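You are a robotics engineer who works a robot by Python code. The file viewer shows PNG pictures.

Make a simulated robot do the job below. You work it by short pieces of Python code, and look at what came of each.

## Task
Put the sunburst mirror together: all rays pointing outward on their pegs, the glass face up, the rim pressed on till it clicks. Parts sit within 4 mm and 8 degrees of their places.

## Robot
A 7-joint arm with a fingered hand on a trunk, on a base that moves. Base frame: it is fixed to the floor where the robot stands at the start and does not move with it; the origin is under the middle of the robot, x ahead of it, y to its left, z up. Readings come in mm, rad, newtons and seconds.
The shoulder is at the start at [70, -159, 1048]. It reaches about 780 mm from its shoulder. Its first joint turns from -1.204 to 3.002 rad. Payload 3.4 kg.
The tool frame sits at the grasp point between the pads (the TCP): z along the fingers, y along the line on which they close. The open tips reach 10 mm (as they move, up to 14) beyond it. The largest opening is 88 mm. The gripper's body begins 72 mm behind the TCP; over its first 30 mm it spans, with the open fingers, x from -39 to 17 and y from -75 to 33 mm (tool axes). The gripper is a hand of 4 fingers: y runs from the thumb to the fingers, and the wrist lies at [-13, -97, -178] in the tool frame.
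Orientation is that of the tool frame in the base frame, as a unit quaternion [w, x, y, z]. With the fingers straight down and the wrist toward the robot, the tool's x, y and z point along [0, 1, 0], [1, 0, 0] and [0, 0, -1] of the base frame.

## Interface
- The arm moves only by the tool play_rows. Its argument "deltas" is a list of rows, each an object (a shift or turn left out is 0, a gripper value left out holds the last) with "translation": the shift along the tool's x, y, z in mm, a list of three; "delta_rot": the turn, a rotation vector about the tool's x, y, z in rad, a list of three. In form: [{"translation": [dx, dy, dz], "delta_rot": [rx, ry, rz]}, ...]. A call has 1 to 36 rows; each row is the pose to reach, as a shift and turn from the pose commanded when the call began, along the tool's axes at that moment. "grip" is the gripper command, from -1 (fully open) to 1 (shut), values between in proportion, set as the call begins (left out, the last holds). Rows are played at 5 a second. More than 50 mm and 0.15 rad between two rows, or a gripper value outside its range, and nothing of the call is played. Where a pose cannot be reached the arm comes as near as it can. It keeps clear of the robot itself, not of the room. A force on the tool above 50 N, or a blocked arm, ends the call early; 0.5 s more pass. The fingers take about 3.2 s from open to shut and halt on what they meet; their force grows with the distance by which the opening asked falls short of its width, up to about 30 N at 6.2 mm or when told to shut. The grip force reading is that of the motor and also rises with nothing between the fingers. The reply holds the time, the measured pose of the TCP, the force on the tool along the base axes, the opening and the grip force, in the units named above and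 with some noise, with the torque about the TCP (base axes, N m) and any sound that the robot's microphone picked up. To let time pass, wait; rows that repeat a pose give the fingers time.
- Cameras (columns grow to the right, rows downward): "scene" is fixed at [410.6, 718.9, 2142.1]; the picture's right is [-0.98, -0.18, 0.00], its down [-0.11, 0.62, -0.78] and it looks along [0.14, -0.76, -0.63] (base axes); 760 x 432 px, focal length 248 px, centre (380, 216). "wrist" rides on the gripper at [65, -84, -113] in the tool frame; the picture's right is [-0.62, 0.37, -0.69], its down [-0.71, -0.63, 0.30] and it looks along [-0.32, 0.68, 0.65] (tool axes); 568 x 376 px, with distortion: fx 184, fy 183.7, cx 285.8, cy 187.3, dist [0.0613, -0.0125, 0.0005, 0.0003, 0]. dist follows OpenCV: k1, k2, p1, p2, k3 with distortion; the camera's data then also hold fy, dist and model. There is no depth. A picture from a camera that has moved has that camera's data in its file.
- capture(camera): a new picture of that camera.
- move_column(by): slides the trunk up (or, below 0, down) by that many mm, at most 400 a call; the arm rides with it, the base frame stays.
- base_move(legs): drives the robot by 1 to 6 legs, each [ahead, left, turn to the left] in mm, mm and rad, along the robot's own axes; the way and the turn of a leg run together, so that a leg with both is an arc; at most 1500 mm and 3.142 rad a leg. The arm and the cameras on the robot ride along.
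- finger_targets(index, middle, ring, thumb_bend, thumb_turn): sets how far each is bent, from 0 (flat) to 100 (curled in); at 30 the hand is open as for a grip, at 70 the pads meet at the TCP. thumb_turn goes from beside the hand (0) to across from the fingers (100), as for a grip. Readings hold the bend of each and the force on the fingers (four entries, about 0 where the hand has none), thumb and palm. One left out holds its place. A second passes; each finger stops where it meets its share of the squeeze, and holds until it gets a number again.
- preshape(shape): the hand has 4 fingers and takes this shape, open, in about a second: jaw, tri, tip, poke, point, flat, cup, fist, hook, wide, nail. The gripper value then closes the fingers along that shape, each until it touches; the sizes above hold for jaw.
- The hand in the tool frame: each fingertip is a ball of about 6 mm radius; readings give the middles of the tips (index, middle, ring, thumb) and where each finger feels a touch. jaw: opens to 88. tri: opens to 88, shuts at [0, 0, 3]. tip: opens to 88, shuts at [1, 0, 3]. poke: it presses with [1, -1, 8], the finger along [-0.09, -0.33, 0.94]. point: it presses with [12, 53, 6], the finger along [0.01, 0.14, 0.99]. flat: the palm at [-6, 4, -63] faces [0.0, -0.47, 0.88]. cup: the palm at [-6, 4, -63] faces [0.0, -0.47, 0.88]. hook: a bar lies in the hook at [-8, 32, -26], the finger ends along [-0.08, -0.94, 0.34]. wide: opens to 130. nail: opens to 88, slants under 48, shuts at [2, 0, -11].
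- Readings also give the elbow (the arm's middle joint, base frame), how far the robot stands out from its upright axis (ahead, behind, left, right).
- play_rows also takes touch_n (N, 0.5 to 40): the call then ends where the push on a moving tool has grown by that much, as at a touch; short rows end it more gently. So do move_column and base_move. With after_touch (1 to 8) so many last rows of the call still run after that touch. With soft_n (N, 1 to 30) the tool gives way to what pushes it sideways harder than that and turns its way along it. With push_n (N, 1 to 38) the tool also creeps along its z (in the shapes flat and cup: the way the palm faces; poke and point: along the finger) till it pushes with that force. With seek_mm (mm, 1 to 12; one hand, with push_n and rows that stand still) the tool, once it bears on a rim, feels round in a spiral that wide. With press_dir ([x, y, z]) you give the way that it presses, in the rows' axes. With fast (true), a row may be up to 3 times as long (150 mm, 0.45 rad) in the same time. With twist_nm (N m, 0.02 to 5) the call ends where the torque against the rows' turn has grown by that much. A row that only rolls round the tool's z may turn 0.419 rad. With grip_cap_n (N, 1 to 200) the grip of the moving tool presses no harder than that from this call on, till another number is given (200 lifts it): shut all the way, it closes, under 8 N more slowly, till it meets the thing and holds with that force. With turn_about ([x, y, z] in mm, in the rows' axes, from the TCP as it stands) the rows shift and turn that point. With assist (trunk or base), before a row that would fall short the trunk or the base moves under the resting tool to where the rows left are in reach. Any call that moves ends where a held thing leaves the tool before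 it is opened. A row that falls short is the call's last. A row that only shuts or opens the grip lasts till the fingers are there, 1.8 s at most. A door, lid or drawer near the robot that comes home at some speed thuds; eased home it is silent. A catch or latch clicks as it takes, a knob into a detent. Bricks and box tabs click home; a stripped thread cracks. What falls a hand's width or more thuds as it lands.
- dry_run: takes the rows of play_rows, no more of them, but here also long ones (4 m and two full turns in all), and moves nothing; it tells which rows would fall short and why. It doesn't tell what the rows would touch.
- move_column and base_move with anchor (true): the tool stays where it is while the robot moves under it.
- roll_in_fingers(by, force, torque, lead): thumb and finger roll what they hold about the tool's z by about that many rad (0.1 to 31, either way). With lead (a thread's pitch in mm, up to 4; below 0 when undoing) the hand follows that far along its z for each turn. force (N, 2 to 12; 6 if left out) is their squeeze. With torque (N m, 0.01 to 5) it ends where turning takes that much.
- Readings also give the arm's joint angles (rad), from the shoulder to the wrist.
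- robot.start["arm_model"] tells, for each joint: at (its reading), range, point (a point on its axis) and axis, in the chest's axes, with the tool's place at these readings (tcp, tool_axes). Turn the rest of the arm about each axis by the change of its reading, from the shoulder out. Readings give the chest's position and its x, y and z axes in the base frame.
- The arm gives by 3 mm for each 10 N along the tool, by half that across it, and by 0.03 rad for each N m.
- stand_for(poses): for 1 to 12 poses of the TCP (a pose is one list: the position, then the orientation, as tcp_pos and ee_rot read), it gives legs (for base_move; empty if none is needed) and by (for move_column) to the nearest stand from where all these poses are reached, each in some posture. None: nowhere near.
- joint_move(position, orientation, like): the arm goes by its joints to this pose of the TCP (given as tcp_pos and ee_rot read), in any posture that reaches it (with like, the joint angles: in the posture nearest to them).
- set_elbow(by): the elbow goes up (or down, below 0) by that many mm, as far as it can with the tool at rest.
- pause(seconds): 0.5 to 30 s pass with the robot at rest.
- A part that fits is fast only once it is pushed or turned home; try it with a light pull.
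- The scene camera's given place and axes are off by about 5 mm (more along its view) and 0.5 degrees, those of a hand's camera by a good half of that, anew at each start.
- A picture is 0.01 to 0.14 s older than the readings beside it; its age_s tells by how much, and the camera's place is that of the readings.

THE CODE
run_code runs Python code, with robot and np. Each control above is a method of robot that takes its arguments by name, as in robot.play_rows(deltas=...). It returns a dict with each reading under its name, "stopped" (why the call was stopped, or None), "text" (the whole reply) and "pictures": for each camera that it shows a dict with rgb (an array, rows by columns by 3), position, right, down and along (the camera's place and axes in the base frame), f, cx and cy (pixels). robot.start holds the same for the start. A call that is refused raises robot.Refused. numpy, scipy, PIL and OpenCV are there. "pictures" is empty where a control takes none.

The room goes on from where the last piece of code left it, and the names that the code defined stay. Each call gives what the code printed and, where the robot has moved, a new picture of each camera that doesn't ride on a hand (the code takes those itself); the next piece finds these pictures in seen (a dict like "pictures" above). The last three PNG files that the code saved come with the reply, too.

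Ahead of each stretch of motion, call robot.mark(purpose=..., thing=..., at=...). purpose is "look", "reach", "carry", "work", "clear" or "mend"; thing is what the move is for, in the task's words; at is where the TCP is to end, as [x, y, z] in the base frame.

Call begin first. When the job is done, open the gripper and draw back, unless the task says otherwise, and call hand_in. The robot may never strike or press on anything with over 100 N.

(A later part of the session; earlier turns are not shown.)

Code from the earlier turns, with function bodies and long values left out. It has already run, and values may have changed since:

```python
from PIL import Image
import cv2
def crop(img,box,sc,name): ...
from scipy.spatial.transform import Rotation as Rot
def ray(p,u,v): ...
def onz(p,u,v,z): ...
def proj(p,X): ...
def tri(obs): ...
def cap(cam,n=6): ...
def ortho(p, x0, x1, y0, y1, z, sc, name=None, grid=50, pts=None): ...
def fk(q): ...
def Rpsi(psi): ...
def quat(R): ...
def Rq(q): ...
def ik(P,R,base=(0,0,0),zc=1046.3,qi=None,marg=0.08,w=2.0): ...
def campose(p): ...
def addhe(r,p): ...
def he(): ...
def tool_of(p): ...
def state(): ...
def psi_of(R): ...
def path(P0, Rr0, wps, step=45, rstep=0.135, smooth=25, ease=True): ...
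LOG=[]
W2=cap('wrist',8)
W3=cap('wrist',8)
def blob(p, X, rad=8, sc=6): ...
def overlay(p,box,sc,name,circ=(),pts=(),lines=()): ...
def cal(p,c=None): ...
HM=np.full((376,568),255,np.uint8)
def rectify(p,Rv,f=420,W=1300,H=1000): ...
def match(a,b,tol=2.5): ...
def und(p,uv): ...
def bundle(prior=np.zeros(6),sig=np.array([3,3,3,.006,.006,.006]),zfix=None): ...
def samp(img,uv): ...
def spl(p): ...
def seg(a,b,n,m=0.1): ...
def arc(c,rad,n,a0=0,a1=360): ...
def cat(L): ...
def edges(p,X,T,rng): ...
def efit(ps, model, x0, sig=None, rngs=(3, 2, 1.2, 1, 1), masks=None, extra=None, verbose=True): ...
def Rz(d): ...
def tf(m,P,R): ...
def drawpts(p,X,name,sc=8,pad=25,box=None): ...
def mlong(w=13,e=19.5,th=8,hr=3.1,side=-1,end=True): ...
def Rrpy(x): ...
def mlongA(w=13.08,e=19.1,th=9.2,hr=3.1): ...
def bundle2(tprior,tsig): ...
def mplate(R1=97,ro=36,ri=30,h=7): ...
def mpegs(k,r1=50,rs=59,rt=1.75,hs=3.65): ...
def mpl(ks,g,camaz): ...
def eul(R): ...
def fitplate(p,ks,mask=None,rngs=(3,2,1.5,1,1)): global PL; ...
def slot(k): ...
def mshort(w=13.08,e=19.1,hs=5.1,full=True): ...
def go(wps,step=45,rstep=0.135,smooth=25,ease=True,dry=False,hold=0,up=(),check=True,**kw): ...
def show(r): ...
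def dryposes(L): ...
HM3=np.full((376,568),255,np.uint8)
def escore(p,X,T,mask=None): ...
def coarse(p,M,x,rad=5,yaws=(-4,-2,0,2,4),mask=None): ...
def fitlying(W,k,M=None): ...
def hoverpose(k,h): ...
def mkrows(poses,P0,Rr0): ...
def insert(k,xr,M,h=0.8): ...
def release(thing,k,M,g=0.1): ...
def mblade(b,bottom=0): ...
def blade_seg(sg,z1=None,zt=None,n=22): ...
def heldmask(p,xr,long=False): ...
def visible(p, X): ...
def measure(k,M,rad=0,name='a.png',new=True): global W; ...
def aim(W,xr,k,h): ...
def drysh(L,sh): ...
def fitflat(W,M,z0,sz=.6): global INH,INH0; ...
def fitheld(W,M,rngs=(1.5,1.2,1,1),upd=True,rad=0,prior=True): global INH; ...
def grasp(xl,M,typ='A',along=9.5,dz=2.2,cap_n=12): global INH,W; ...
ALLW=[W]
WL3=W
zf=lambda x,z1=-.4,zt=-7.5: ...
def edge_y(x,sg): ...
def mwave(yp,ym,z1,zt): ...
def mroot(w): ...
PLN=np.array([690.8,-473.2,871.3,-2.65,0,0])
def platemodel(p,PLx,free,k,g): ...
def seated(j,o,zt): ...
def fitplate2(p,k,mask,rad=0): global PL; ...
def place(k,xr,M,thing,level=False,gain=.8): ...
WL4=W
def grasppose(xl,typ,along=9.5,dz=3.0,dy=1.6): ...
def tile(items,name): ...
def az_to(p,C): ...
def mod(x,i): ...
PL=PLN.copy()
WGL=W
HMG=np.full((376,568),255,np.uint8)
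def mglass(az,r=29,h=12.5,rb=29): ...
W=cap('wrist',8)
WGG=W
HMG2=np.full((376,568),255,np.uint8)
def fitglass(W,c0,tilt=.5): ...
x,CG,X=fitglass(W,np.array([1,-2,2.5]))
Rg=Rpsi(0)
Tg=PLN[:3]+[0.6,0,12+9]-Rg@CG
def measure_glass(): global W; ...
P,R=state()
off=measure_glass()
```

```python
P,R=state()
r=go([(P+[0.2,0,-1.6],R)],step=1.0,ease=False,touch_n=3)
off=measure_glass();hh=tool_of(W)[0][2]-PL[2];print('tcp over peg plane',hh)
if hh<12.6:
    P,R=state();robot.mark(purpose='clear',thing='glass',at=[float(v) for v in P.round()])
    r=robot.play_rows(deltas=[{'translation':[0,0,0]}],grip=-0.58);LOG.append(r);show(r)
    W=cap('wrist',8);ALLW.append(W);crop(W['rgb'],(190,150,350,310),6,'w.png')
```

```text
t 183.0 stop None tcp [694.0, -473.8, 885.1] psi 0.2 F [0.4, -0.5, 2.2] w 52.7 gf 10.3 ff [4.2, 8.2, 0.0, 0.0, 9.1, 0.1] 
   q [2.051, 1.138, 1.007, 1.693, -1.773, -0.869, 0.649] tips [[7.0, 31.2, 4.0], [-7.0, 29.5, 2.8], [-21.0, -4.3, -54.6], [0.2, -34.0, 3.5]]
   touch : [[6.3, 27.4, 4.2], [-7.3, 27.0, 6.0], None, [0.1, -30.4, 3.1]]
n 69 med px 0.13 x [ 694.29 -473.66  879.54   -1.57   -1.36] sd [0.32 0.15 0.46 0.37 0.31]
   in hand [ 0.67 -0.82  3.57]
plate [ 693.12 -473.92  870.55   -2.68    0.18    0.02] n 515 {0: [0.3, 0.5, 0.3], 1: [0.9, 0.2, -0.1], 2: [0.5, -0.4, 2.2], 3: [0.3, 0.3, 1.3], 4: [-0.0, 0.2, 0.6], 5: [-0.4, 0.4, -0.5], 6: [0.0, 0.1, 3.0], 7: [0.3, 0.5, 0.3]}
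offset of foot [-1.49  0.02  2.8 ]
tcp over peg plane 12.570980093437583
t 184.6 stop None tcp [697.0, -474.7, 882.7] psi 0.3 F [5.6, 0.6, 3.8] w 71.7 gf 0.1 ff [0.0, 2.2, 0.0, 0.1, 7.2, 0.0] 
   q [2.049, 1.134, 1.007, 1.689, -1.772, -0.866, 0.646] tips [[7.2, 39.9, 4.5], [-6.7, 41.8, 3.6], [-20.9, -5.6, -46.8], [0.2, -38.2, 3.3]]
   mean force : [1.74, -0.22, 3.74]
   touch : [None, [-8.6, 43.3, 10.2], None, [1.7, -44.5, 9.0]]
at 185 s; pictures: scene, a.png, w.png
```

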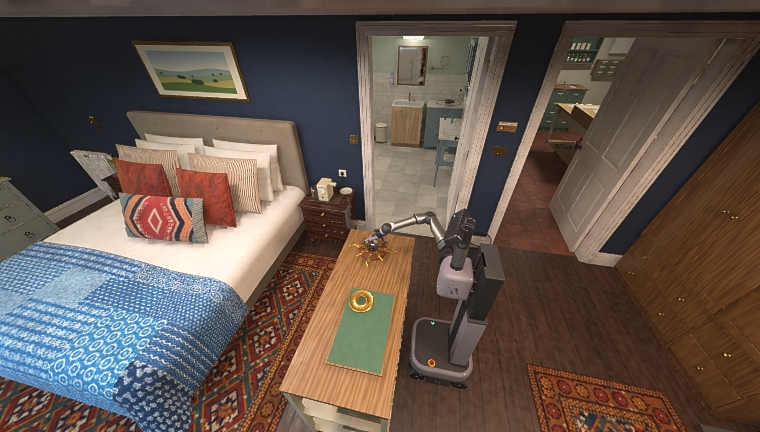

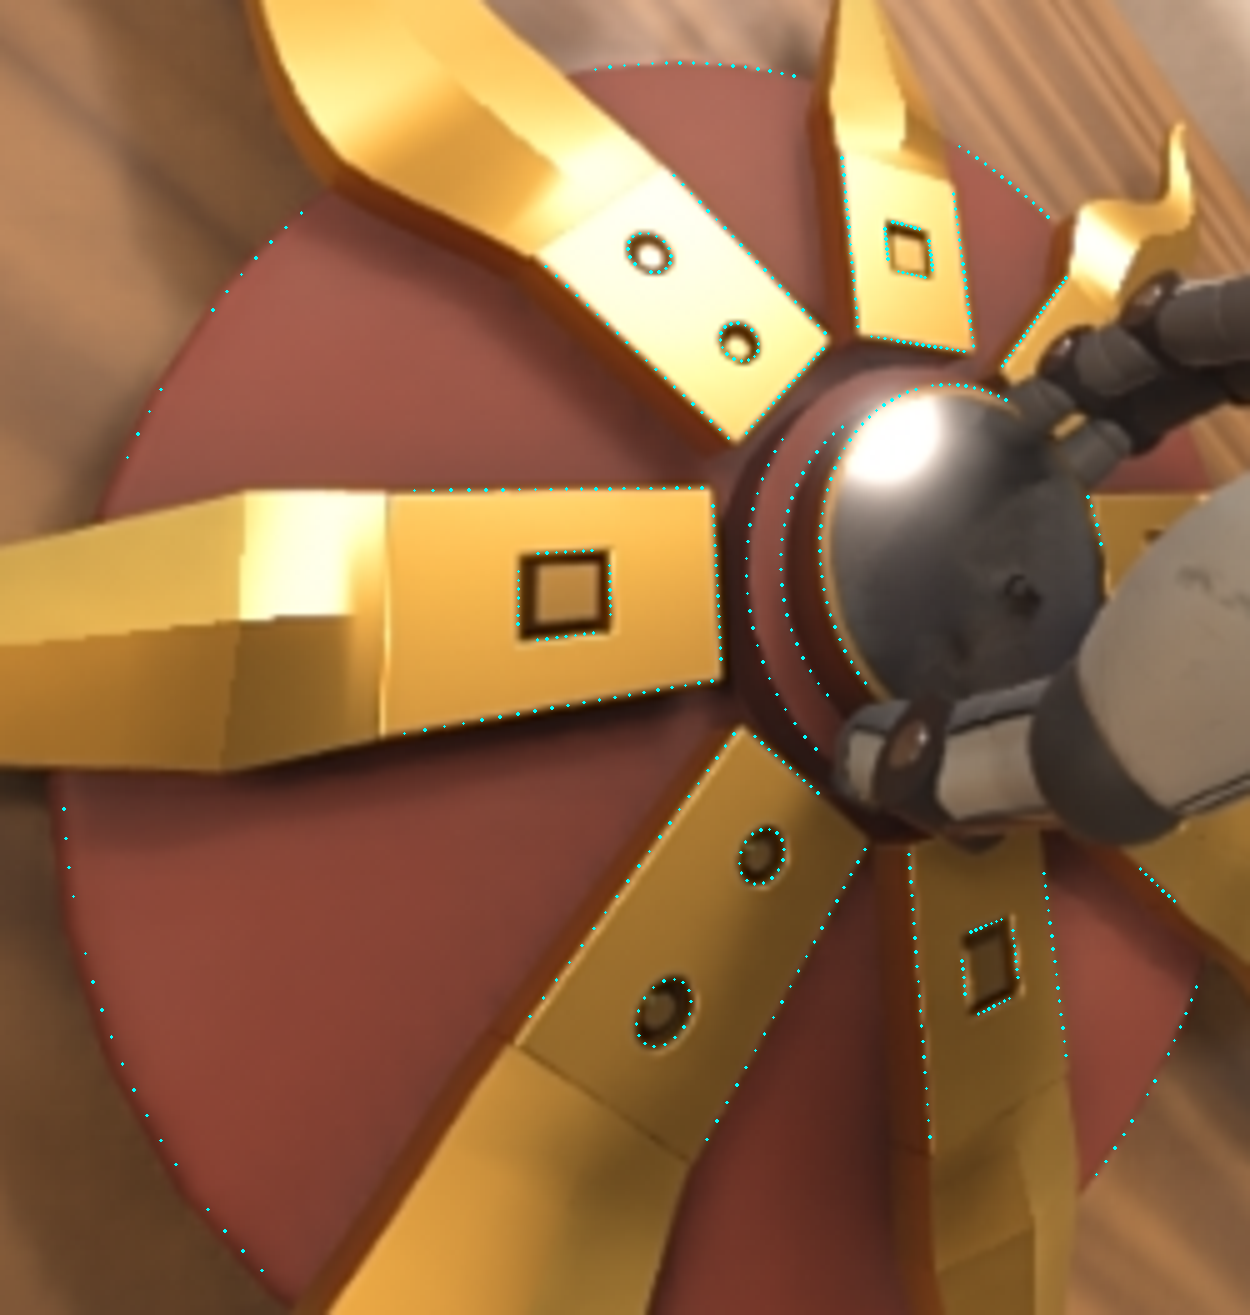

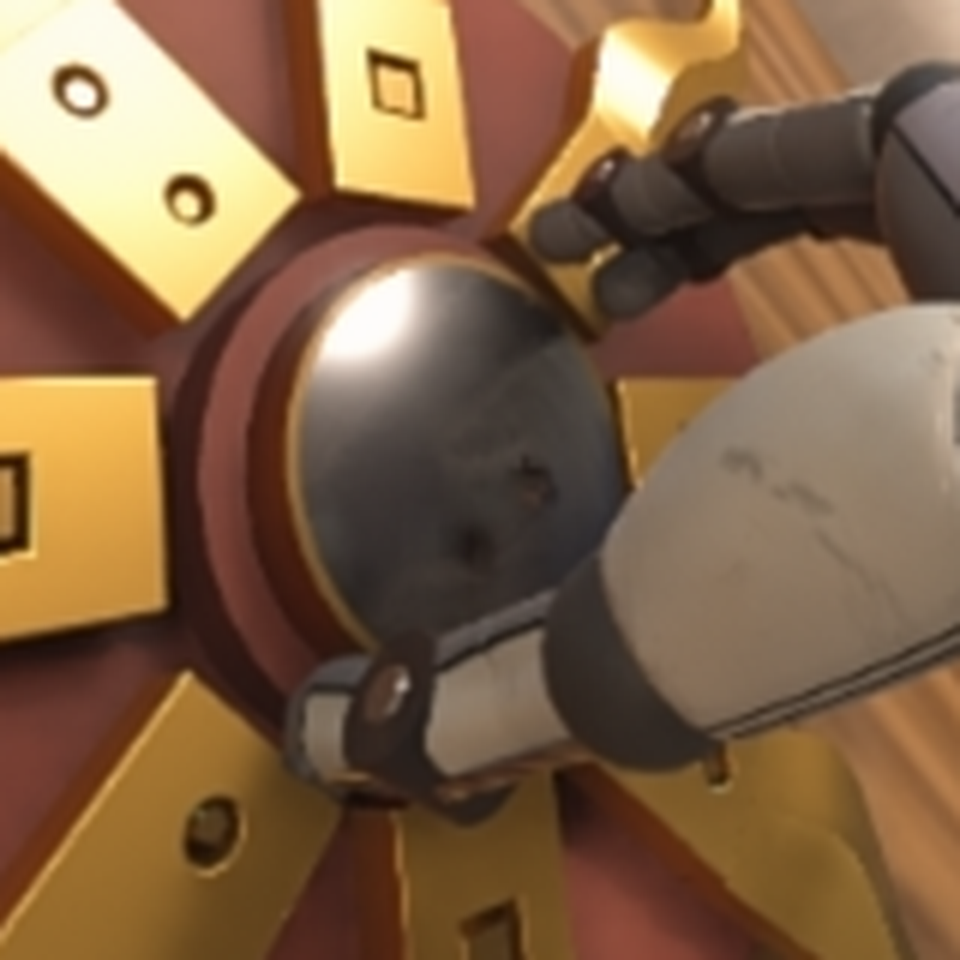

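```python
P,R=state();robot.mark(purpose='clear',thing='glass',at=[float(v) for v in (P+[0,0,28]).round()])
r=go([],up=(1,2,4,9,18,28),grip=-0.48)
W=cap('wrist',8);addhe(r,W);ALLW.append(W);WGS=W;p=cal(W)
m=HMG.copy()&HMG2;uv=proj(p,arc(PLN[:3]+[1,0,8],33,30)[0]);cv2.fillPoly(m,[cv2.convexHull(uv.round().astype(np.int32))],0)
_,Xp=fitplate2(p,-1,m,4)
M=arc((0,0,0),29.1,100);y=coarse(p,M,np.r_[PL[:3]+[0,0,8.5],0,0,0],2,(0,),HMG)
x,E=efit([p],lambda x,i:tf(M,x[:3],Rrpy([0,x[3],x[4]])),np.r_[y[:3],0,0],sig=np.array([9,9,2,3,3]),masks=[HMG&HMG2],rngs=(1.2,1.2,1,1))
print('glass top rel',x[:3]-PL[:3],x[3:])
drawpts(p,np.vstack([Xp,tf(M,x[:3],Rrpy([0,x[3],x[4]]))[0][E[0][2]]]),'a.png',5,12)
crop(W['rgb'],(195,175,315,295),8,'w.png')
```

```text
t 186.3 stop None tcp [693.7, -474.8, 909.3] psi 0.2 F [0.2, -0.1, -0.7] w 63.3 gf 0.1 ff [0.0, 0.0, 0.1, 0.0, 0.1, 0.0] 
   q [2.101, 1.133, 1.021, 1.684, -1.719, -0.925, 0.613] tips [[6.9, 38.9, 2.7], [-7.5, 37.7, 3.1], [-20.2, -6.5, -46.3], [0.1, -39.8, 2.1]]
plate [ 691.81 -472.69  870.62   -2.68   -0.01   -0.03] n 600 {0: [0.5, 0.5, 0.4], 1: [0.8, 0.2, 0.0], 2: [0.5, -0.5, 2.2], 3: [0.2, 0.3, 1.4], 4: [0.4, 0.2, 0.5], 5: [-0.5, 0.4, -0.3], 6: [0.0, 0.1, 2.9], 7: [0.3, 0.5, 0.4]}
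n 59 med px 0.08 x [ 693.31 -472.86  878.96   -0.76    0.79] sd [0.31 0.2  0.55 0.41 0.34]
glass top rel [ 1.5  -0.17  8.34] [-0.76  0.79]
at 186 s; pictures: scene, a.png, w.png
```

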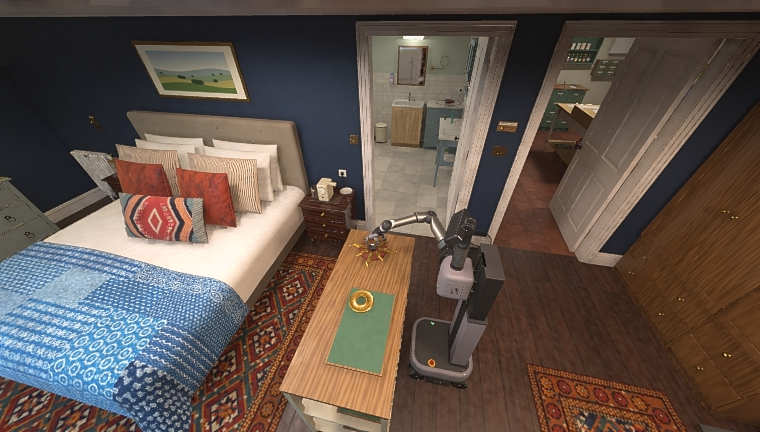

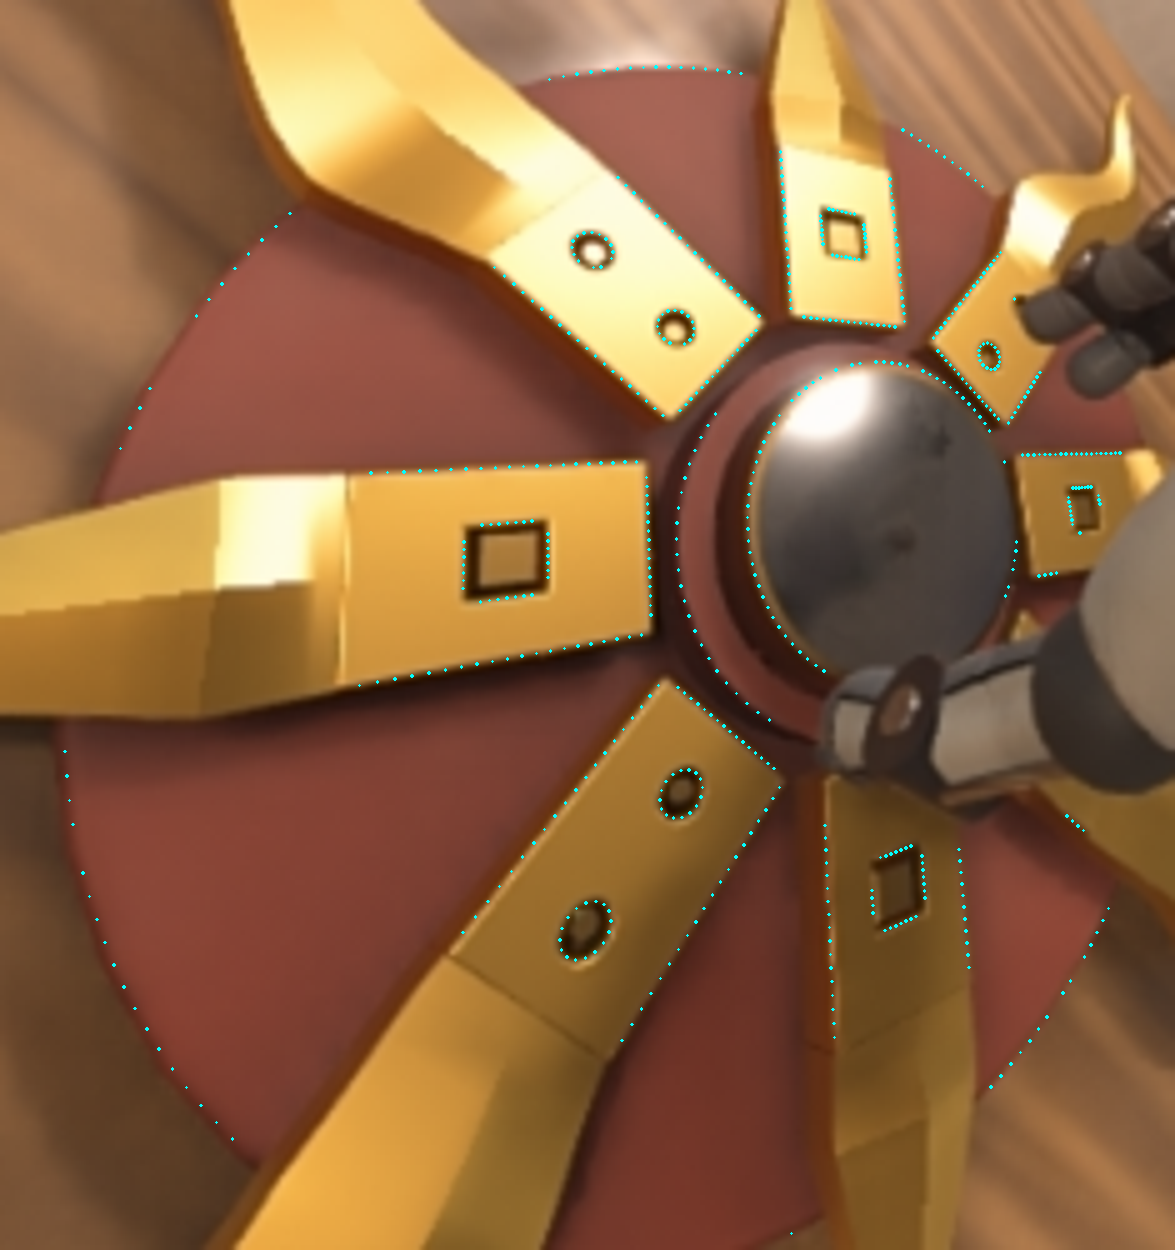

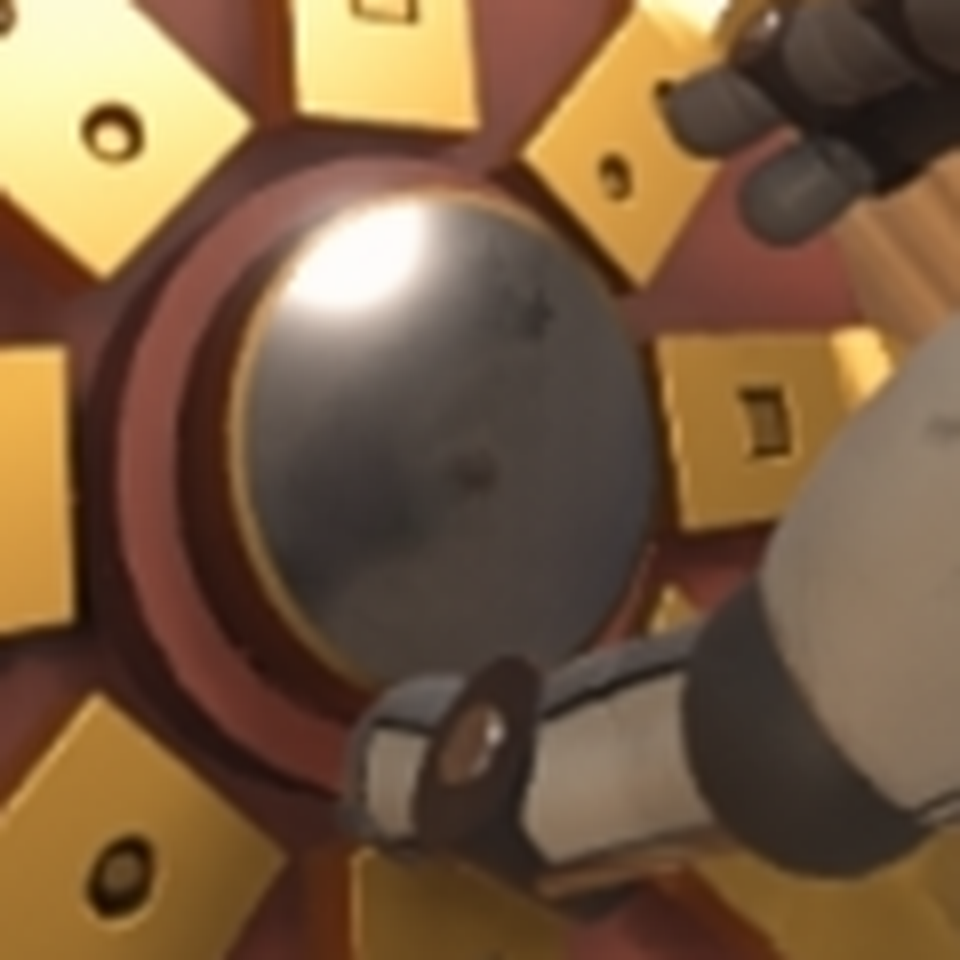

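```python
ims=[ortho(cal(w),595,755,-130,30,872,4.5,None,10) for w in (W2,WGL,WL3,W3)]
I=Image.new('RGB',(1440,1440))
for i,im in enumerate(ims): I.paste(im,(720*(i%2),720*(i//2)))
I.save('a.png')
tile([(WGL['rgb'],(255,105,340,212),9),(WGG['rgb'],(262,100,345,210),9)],'b.png')
crop(W3['rgb'],(60,310,280,376),6,'w.png')
```

```text
at 186 s; pictures: a.png, b.png, w.png
```

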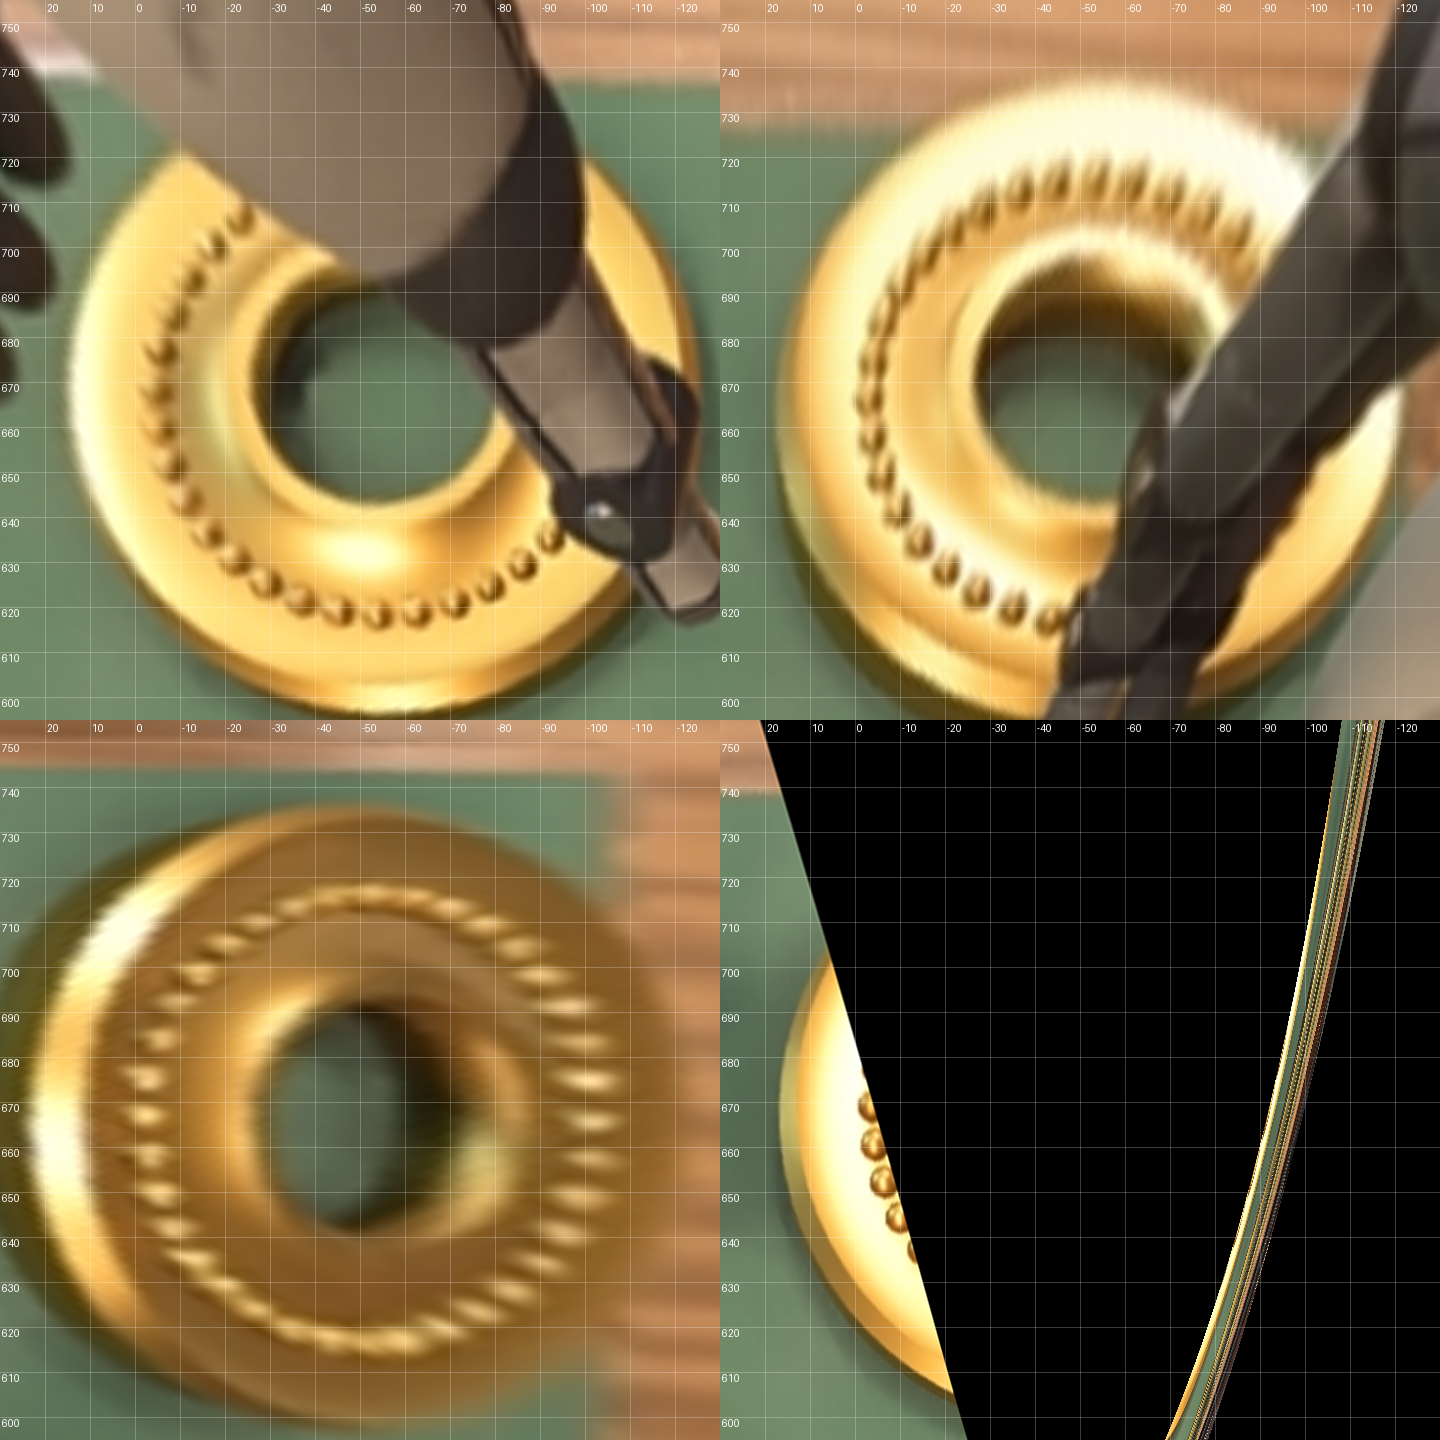

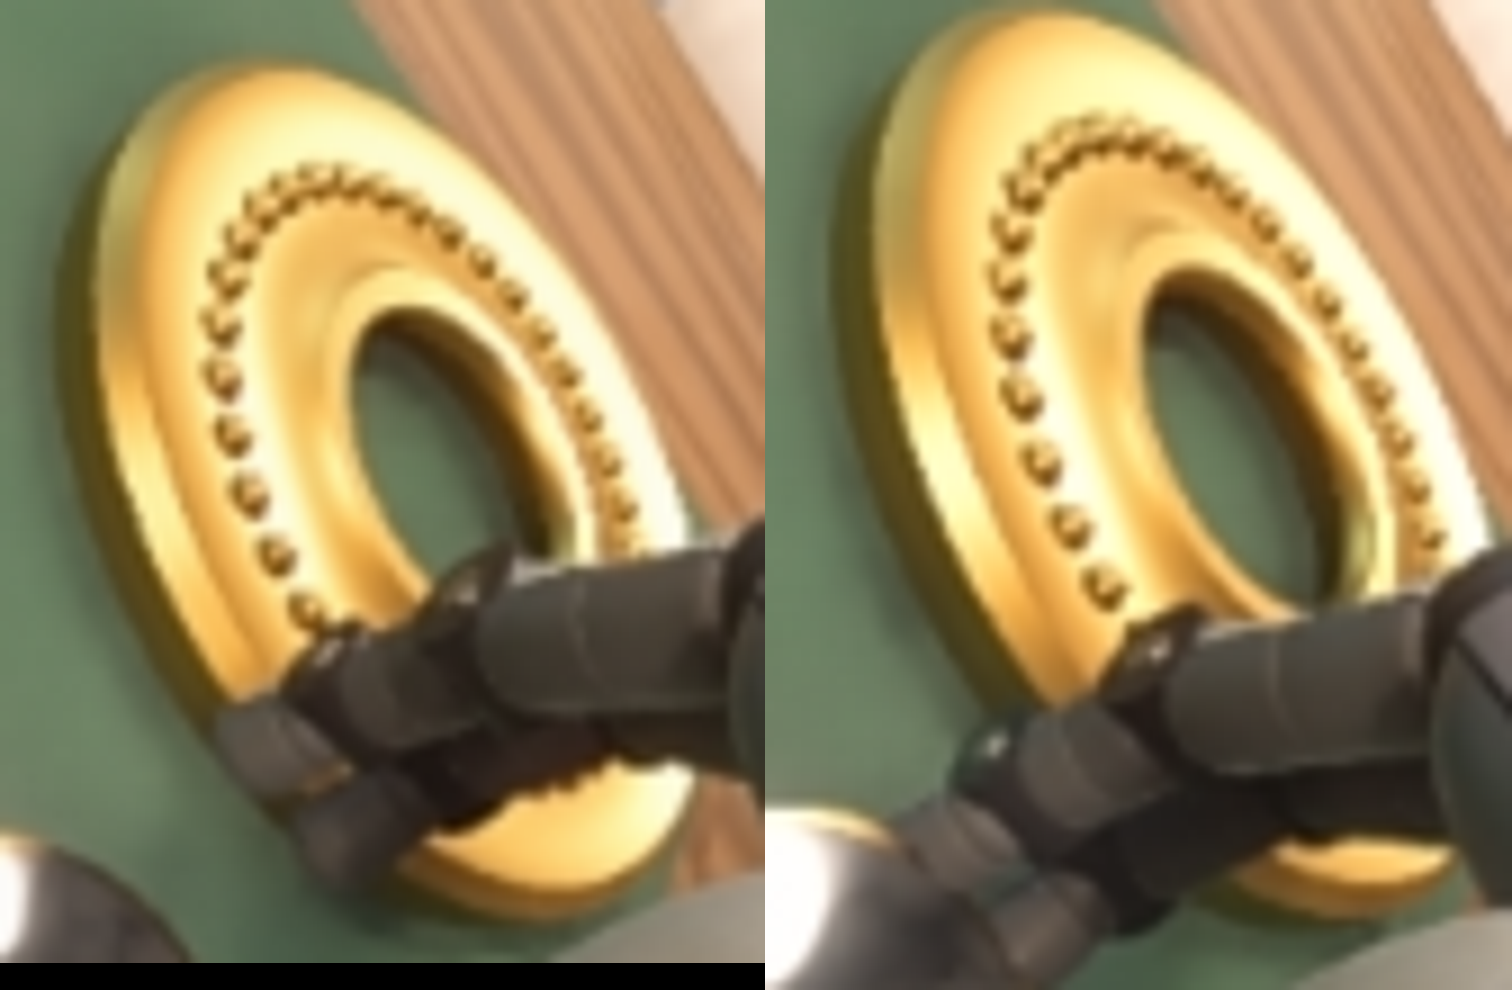

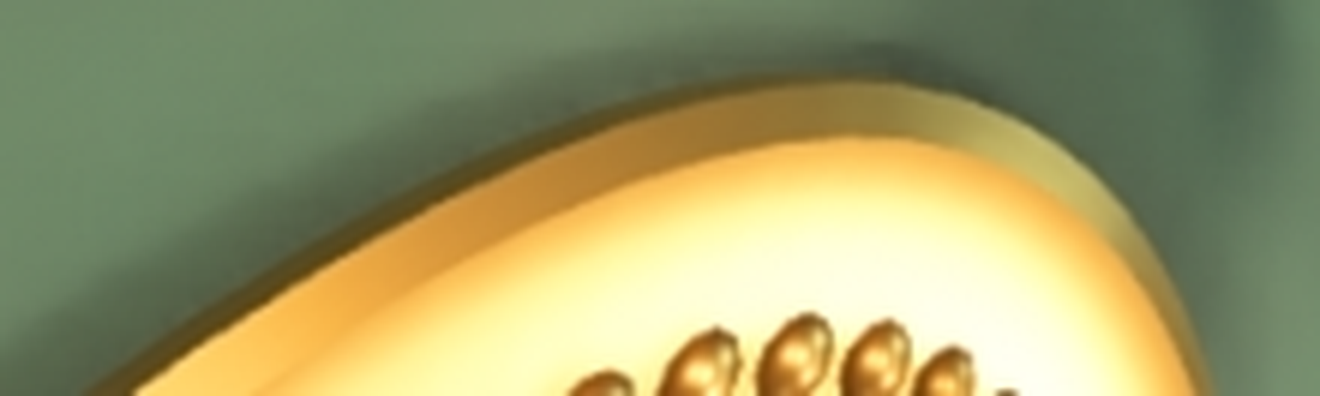

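```python
vs=[W2,WGL,WGG,WL3,WL4];ps=[cal(w) for w in vs];C0=np.array([667.5,-53,861]);azs=[az_to(p,C0) for p in ps]
def mrim(a,g,bottom=True):
    Ro,h1,ri,h2,h3=g
    L=[arc((0,0,h1),Ro,50,a-75,a+75),arc((0,0,h2),ri,40,a-100,a+100),arc((0,0,h2),ri,16,a+140,a+220)]
    if bottom: L.append(arc((0,0,0),Ro,40,a-60,a+60))
    return cat(L)
HMW=HM.copy()
def mod(x,i): return tf(mrim(azs[i],x[:5]),x[5+3*i:8+3*i],np.eye(3))
x0=np.r_[69,7.5,26,13,8,np.tile(C0,5)];x0[5+9]-=2.3
x,E=efit(ps,mod,x0,sig=np.r_[3,3,3,3,3,np.tile([1.2,1.2,.8],5)],masks=[HMG&np.roll(HMG,(8,-6),(0,1)),HMG,HMG2,HM3,HM3],rngs=(1.5,1.5,1.2,1,1))
RG_=x[:5];xrim=x.copy()
im=[drawpts(ps[i],mod(x,i)[0][E[i][2]],'t.png',8,8) for i in (0,2)]
I=Image.new('RGB',(im[0].width+im[1].width,max(i.height for i in im)));I.paste(im[0],(0,0));I.paste(im[1],(im[0].width,0));I.save('t.png')
for i in (0,1,2,3):
    C=x[5+3*i:8+3*i];print([(z,int(samp(spl(ps[i]),proj(ps[i],arc(C+[0,0,z],x[2],8,azs[i]+180+(25 if i<3 else -10),azs[i]+180+(45 if i<3 else 10))[0])).mean(0)[0])) for z in range(17,-2,-1)])
```

```text
n 510 med px 0.09 x [ 70.6    8.43  27.46  13.42   8.   668.61 -54.51 861.07 668.35 -53.26 860.03 668.19 -54.22 860.19 666.3  -51.2  861.55 666.57 -51.78 860.43] sd [0.15 0.06 0.08 0.11 3.   0.31 0.19 0.44 0.47 0.15 0.36 0.46 0.15 0.31 0.1  0.64 0.34 0.14 0.77 0.35]
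[(17, 255), (16, 254), (15, 241), (14, 208), (13, 164), (12, 129), (11, 109), (10, 101), (9, 96), (8, 87), (7, 72), (6, 55), (5, 44), (4, 41), (3, 42), (2, 43), (1, 43), (0, 41), (-1, 40)]
[(17, 244), (16, 255), (15, 252), (14, 225), (13, 173), (12, 129), (11, 113), (10, 109), (9, 101), (8, 87), (7, 74), (6, 67), (5, 63), (4, 60), (3, 62), (2, 68), (1, 71), (0, 71), (-1, 70)]
[(17, 241), (16, 254), (15, 257), (14, 236), (13, 179), (12, 137), (11, 127), (10, 123), (9, 112), (8, 93), (7, 76), (6, 67), (5, 64), (4, 61), (3, 62), (2, 68), (1, 73), (0, 73), (-1, 72)]
[(17, 136), (16, 131), (15, 136), (14, 152), (13, 171), (12, 176), (11, 169), (10, 156), (9, 132), (8, 96), (7, 64), (6, 47), (5, 41), (4, 40), (3, 42), (2, 53), (1, 67), (0, 77), (-1, 80)]
at 186 s; pictures: t.png
```

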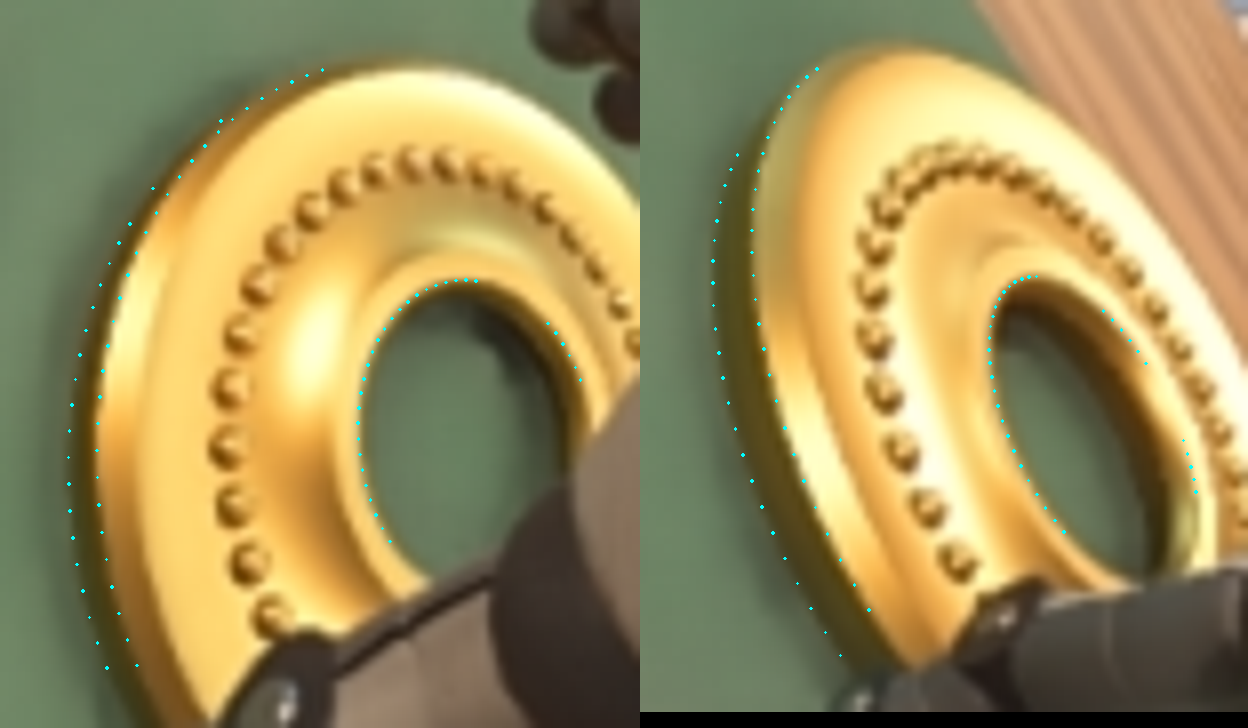

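```python
def Rx(d): return Rot.from_euler('x',d,degrees=True).as_matrix()
def rimgrasp(C,psi=30,th=3,h=12.3):
    return np.array(C,float)+Rz(psi)@[50,0,h],Rpsi(psi)@Rx(th)
Pg,Rg=rimgrasp([668,-53.3,861])
robot.mark(purpose='reach',thing='rim',at=[float(v) for v in Pg.round()])
P,R=state()
r=go([(P+[1,25,18],R@Rz(-2)),(Pg+[0,-22,52],Rg@Rz(2)),(Pg+[0,0,26],Rg)],grip=-0.32)
W=cap('wrist',8);addhe(r,W);WRH=W
crop(W['rgb'],(0,0,568,376),2.5,'w.png');print(tool_of(W)[0])
```

```text
t 189.7 stop None tcp [714.4, -30.1, 899.9] psi 29.8 F [0.1, -0.6, -0.7] w 59.5 gf 0.2 ff [0.0, 0.0, 0.1, 0.1, 0.1, 0.0] 
   q [1.831, -0.03, 1.267, 1.042, -1.513, -0.934, 0.614] tips [[6.9, 34.6, 4.5], [-7.2, 35.6, 2.9], [-20.2, -6.5, -46.3], [0.3, -34.6, 2.7]]
[713.71 -30.54 900.15]
at 190 s; pictures: scene, w.png
```

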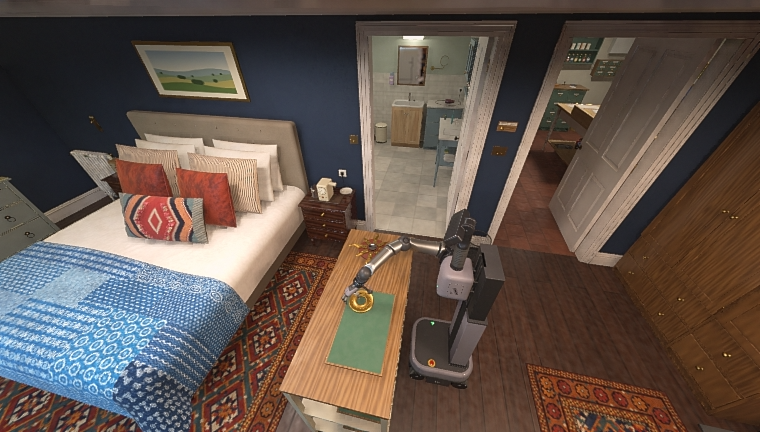

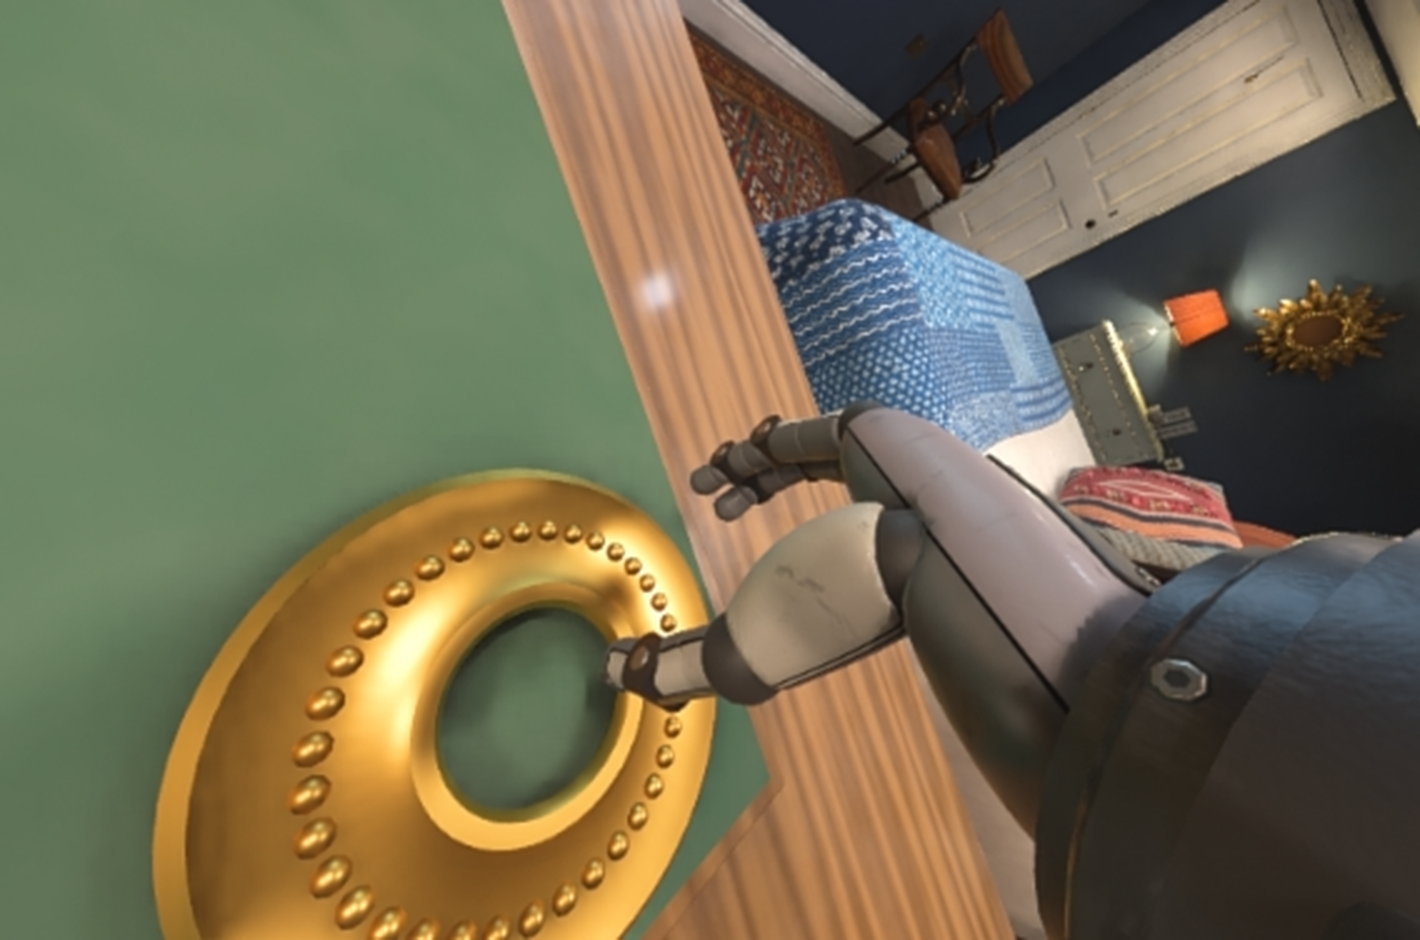

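```python
HMR=np.full((376,568),255,np.uint8)
cv2.fillPoly(HMR,[np.array([[238,262],[243,251],[284,244],[296,222],[304,212],[288,212],[272,192],[300,164],[350,156],[470,205],[568,205],[568,376],[408,376],[405,310],[360,256],[305,285],[270,288],[240,276]])],0)
def mrim2(g):
    Ro,h1,ri,h2,Rc,hc,r2,rb,hb=g
    return cat([arc((0,0,h1),Ro,150),arc((0,0,h2),ri,70),arc((0,0,hc),Rc,100),arc((0,0,h2),r2,60),arc((0,0,hb),rb,40)])
ps=[cal(w) for w in vs]+[cal(WRH)]
def mod(x,i): return tf(mrim(azs[i],np.r_[x[:4],0]) if i<5 else mrim2(x[:9]),x[9+3*i:12+3*i],np.eye(3))
g0=np.array([70.3,8.3,27.3,13.4,66,11.5,32,26,8])
y=coarse(ps[5],cat([arc((0,0,8.3),70.3,80),arc((0,0,13.4),27.3,40)]),np.array([668,-53.3,860.7,0,0,0]),4,(0,),HMR)
x0=np.r_[g0,xrim[5:],y[:3]]
x,E=efit(ps,mod,x0,sig=np.r_[[3]*9,np.tile([1.2,1.2,.8],6)],masks=[HMG&np.roll(HMG,(8,-6),(0,1)),HMG,HMG2,HM3,HM3,HMR],rngs=(2,2,1.5,1.2,1,1))
drawpts(ps[5],mod(x,5)[0][E[5][2]],'a.png',5,8)
ortho(ps[5],630,705,-92,-17,874,12,'b.png',10)
```

```text
n 796 med px 0.10 x [ 70.49   8.42  27.64  13.67  66.36  12.79  32.82  26.21   7.58 668.55 -54.69 861.09 668.51 -53.36 859.73 668.46 -54.31 859.82 666.27 -50.88 861.66
 666.57 -51.67 860.41 668.48 -53.7  861.03] sd [0.13 0.06 0.06 0.09 0.13 0.13 0.07 0.07 0.2  0.29 0.18 0.43 0.46 0.15 0.36 0.45 0.14 0.31 0.1  0.6  0.32 0.14 0.74 0.33 0.1  0.08 0.28]
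at 190 s; pictures: a.png, b.png
```

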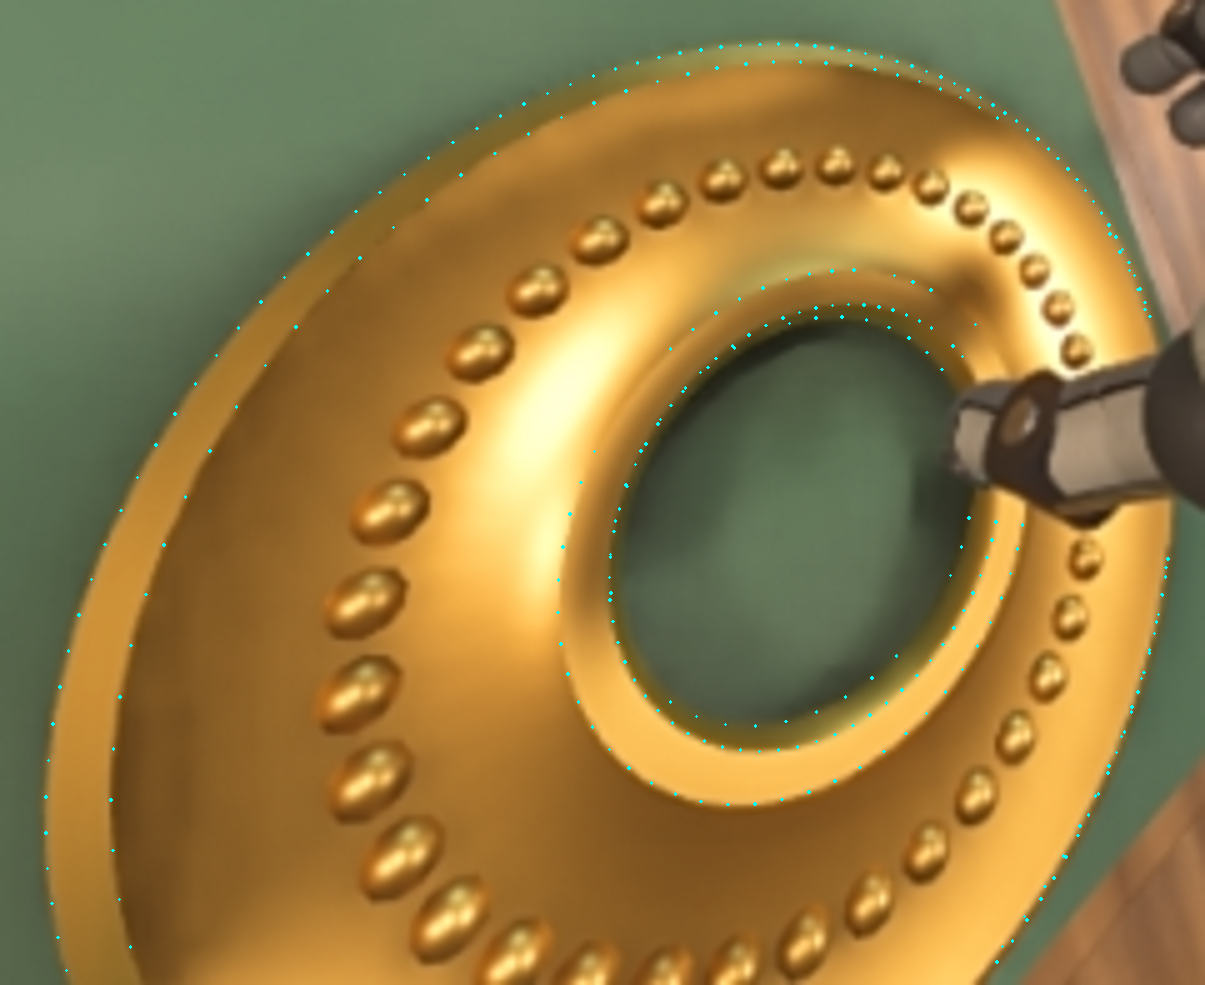

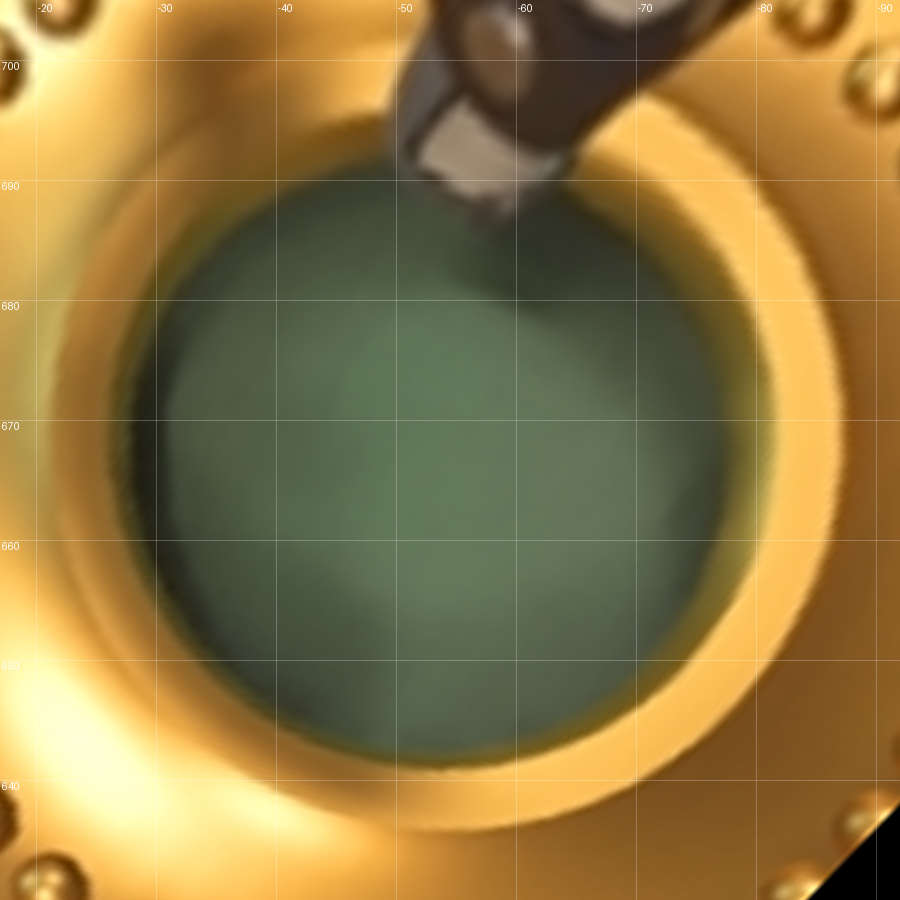

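```python
GR=x[:9].copy();Crim=x[-3:].copy()
MR=cat([arc((0,0,GR[1]),GR[0],150),arc((0,0,GR[3]),GR[2],70),arc((0,0,GR[5]),GR[4],100),arc((0,0,GR[3]),GR[6],60)])
Pg,Rg=rimgrasp(Crim,30,3,12.2)
r=go([(Pg+[0,0,14],Rg),(Pg,Rg)],step=5,smooth=4,touch_n=3)
print(state()[0],Pg)
if state()[0][2]<Pg[2]+3.5:
    r=robot.play_rows(deltas=[{'translation':[0,0,0]}],grip=1,grip_cap_n=20);LOG.append(r);show(r)
def fitrim(W,C,tilt=(0,0),rad=4,mask=None):
    p=cal(W);mask=HMR if mask is None else mask
    y=coarse(p,MR,np.r_[C,0,tilt],rad,(0,),mask)
    x,E=efit([p],lambda x,i:tf(MR,x[:3],Rrpy([0,x[3],x[4]])),np.r_[y[:3],tilt],masks=[mask],rngs=(3,2,1.5,1.2,1,1))
    P,R=tool_of(W);print('   in hand',R.T@(x[:3]-P))
    return x,tf(MR,x[:3],Rrpy([0,x[3],x[4]]))[0][E[0][2]]
W=cap('wrist',8);addhe(r,W);WRG=W
xm,X=fitrim(W,Crim);drawpts(cal(W),X,'a.png',4,25)
```

```text
t 191.9 stop None tcp [712.0, -27.9, 873.5] psi 29.8 F [-0.9, 0.5, 0.8] w 59.5 gf 0.1 ff [0.2, 1.3, 0.1, 0.1, 0.0, 0.1] 
   q [1.805, -0.037, 1.215, 1.068, -1.55, -0.878, 0.668] tips [[6.9, 34.6, 4.5], [-7.2, 35.6, 2.9], [-20.2, -6.5, -46.3], [0.3, -34.6, 2.7]]
   touch : [None, [-8.3, 34.4, 9.9], None, None]
[713.36 -28.72 874.5 ] [711.79 -28.7  873.23]
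t 193.9 stop None tcp [712.1, -28.0, 873.1] psi 29.8 F [0.1, 0.8, 0.0] w 34.2 gf 19.9 ff [11.6, 9.2, 0.0, 0.1, 19.6, 0.0] 
   q [1.805, -0.035, 1.213, 1.072, -1.552, -0.876, 0.67] tips [[6.2, 23.0, 3.9], [-8.0, 23.7, 2.6], [-21.7, -6.2, -51.6], [-0.3, -27.4, 3.8]]
   mean force : [0.36, 0.36, 1.33]
   touch : [[7.1, 20.4, 4.1], [-7.6, 20.1, 3.1], None, [-0.3, -22.9, 2.6]]
n 237 med px 0.18 x [669.42 -53.   862.03  -0.31  -0.17] sd [0.02 0.02 0.05 0.08 0.06]
   in hand [  0.87 -49.48  14.57]
at 194 s; pictures: scene, a.png
```

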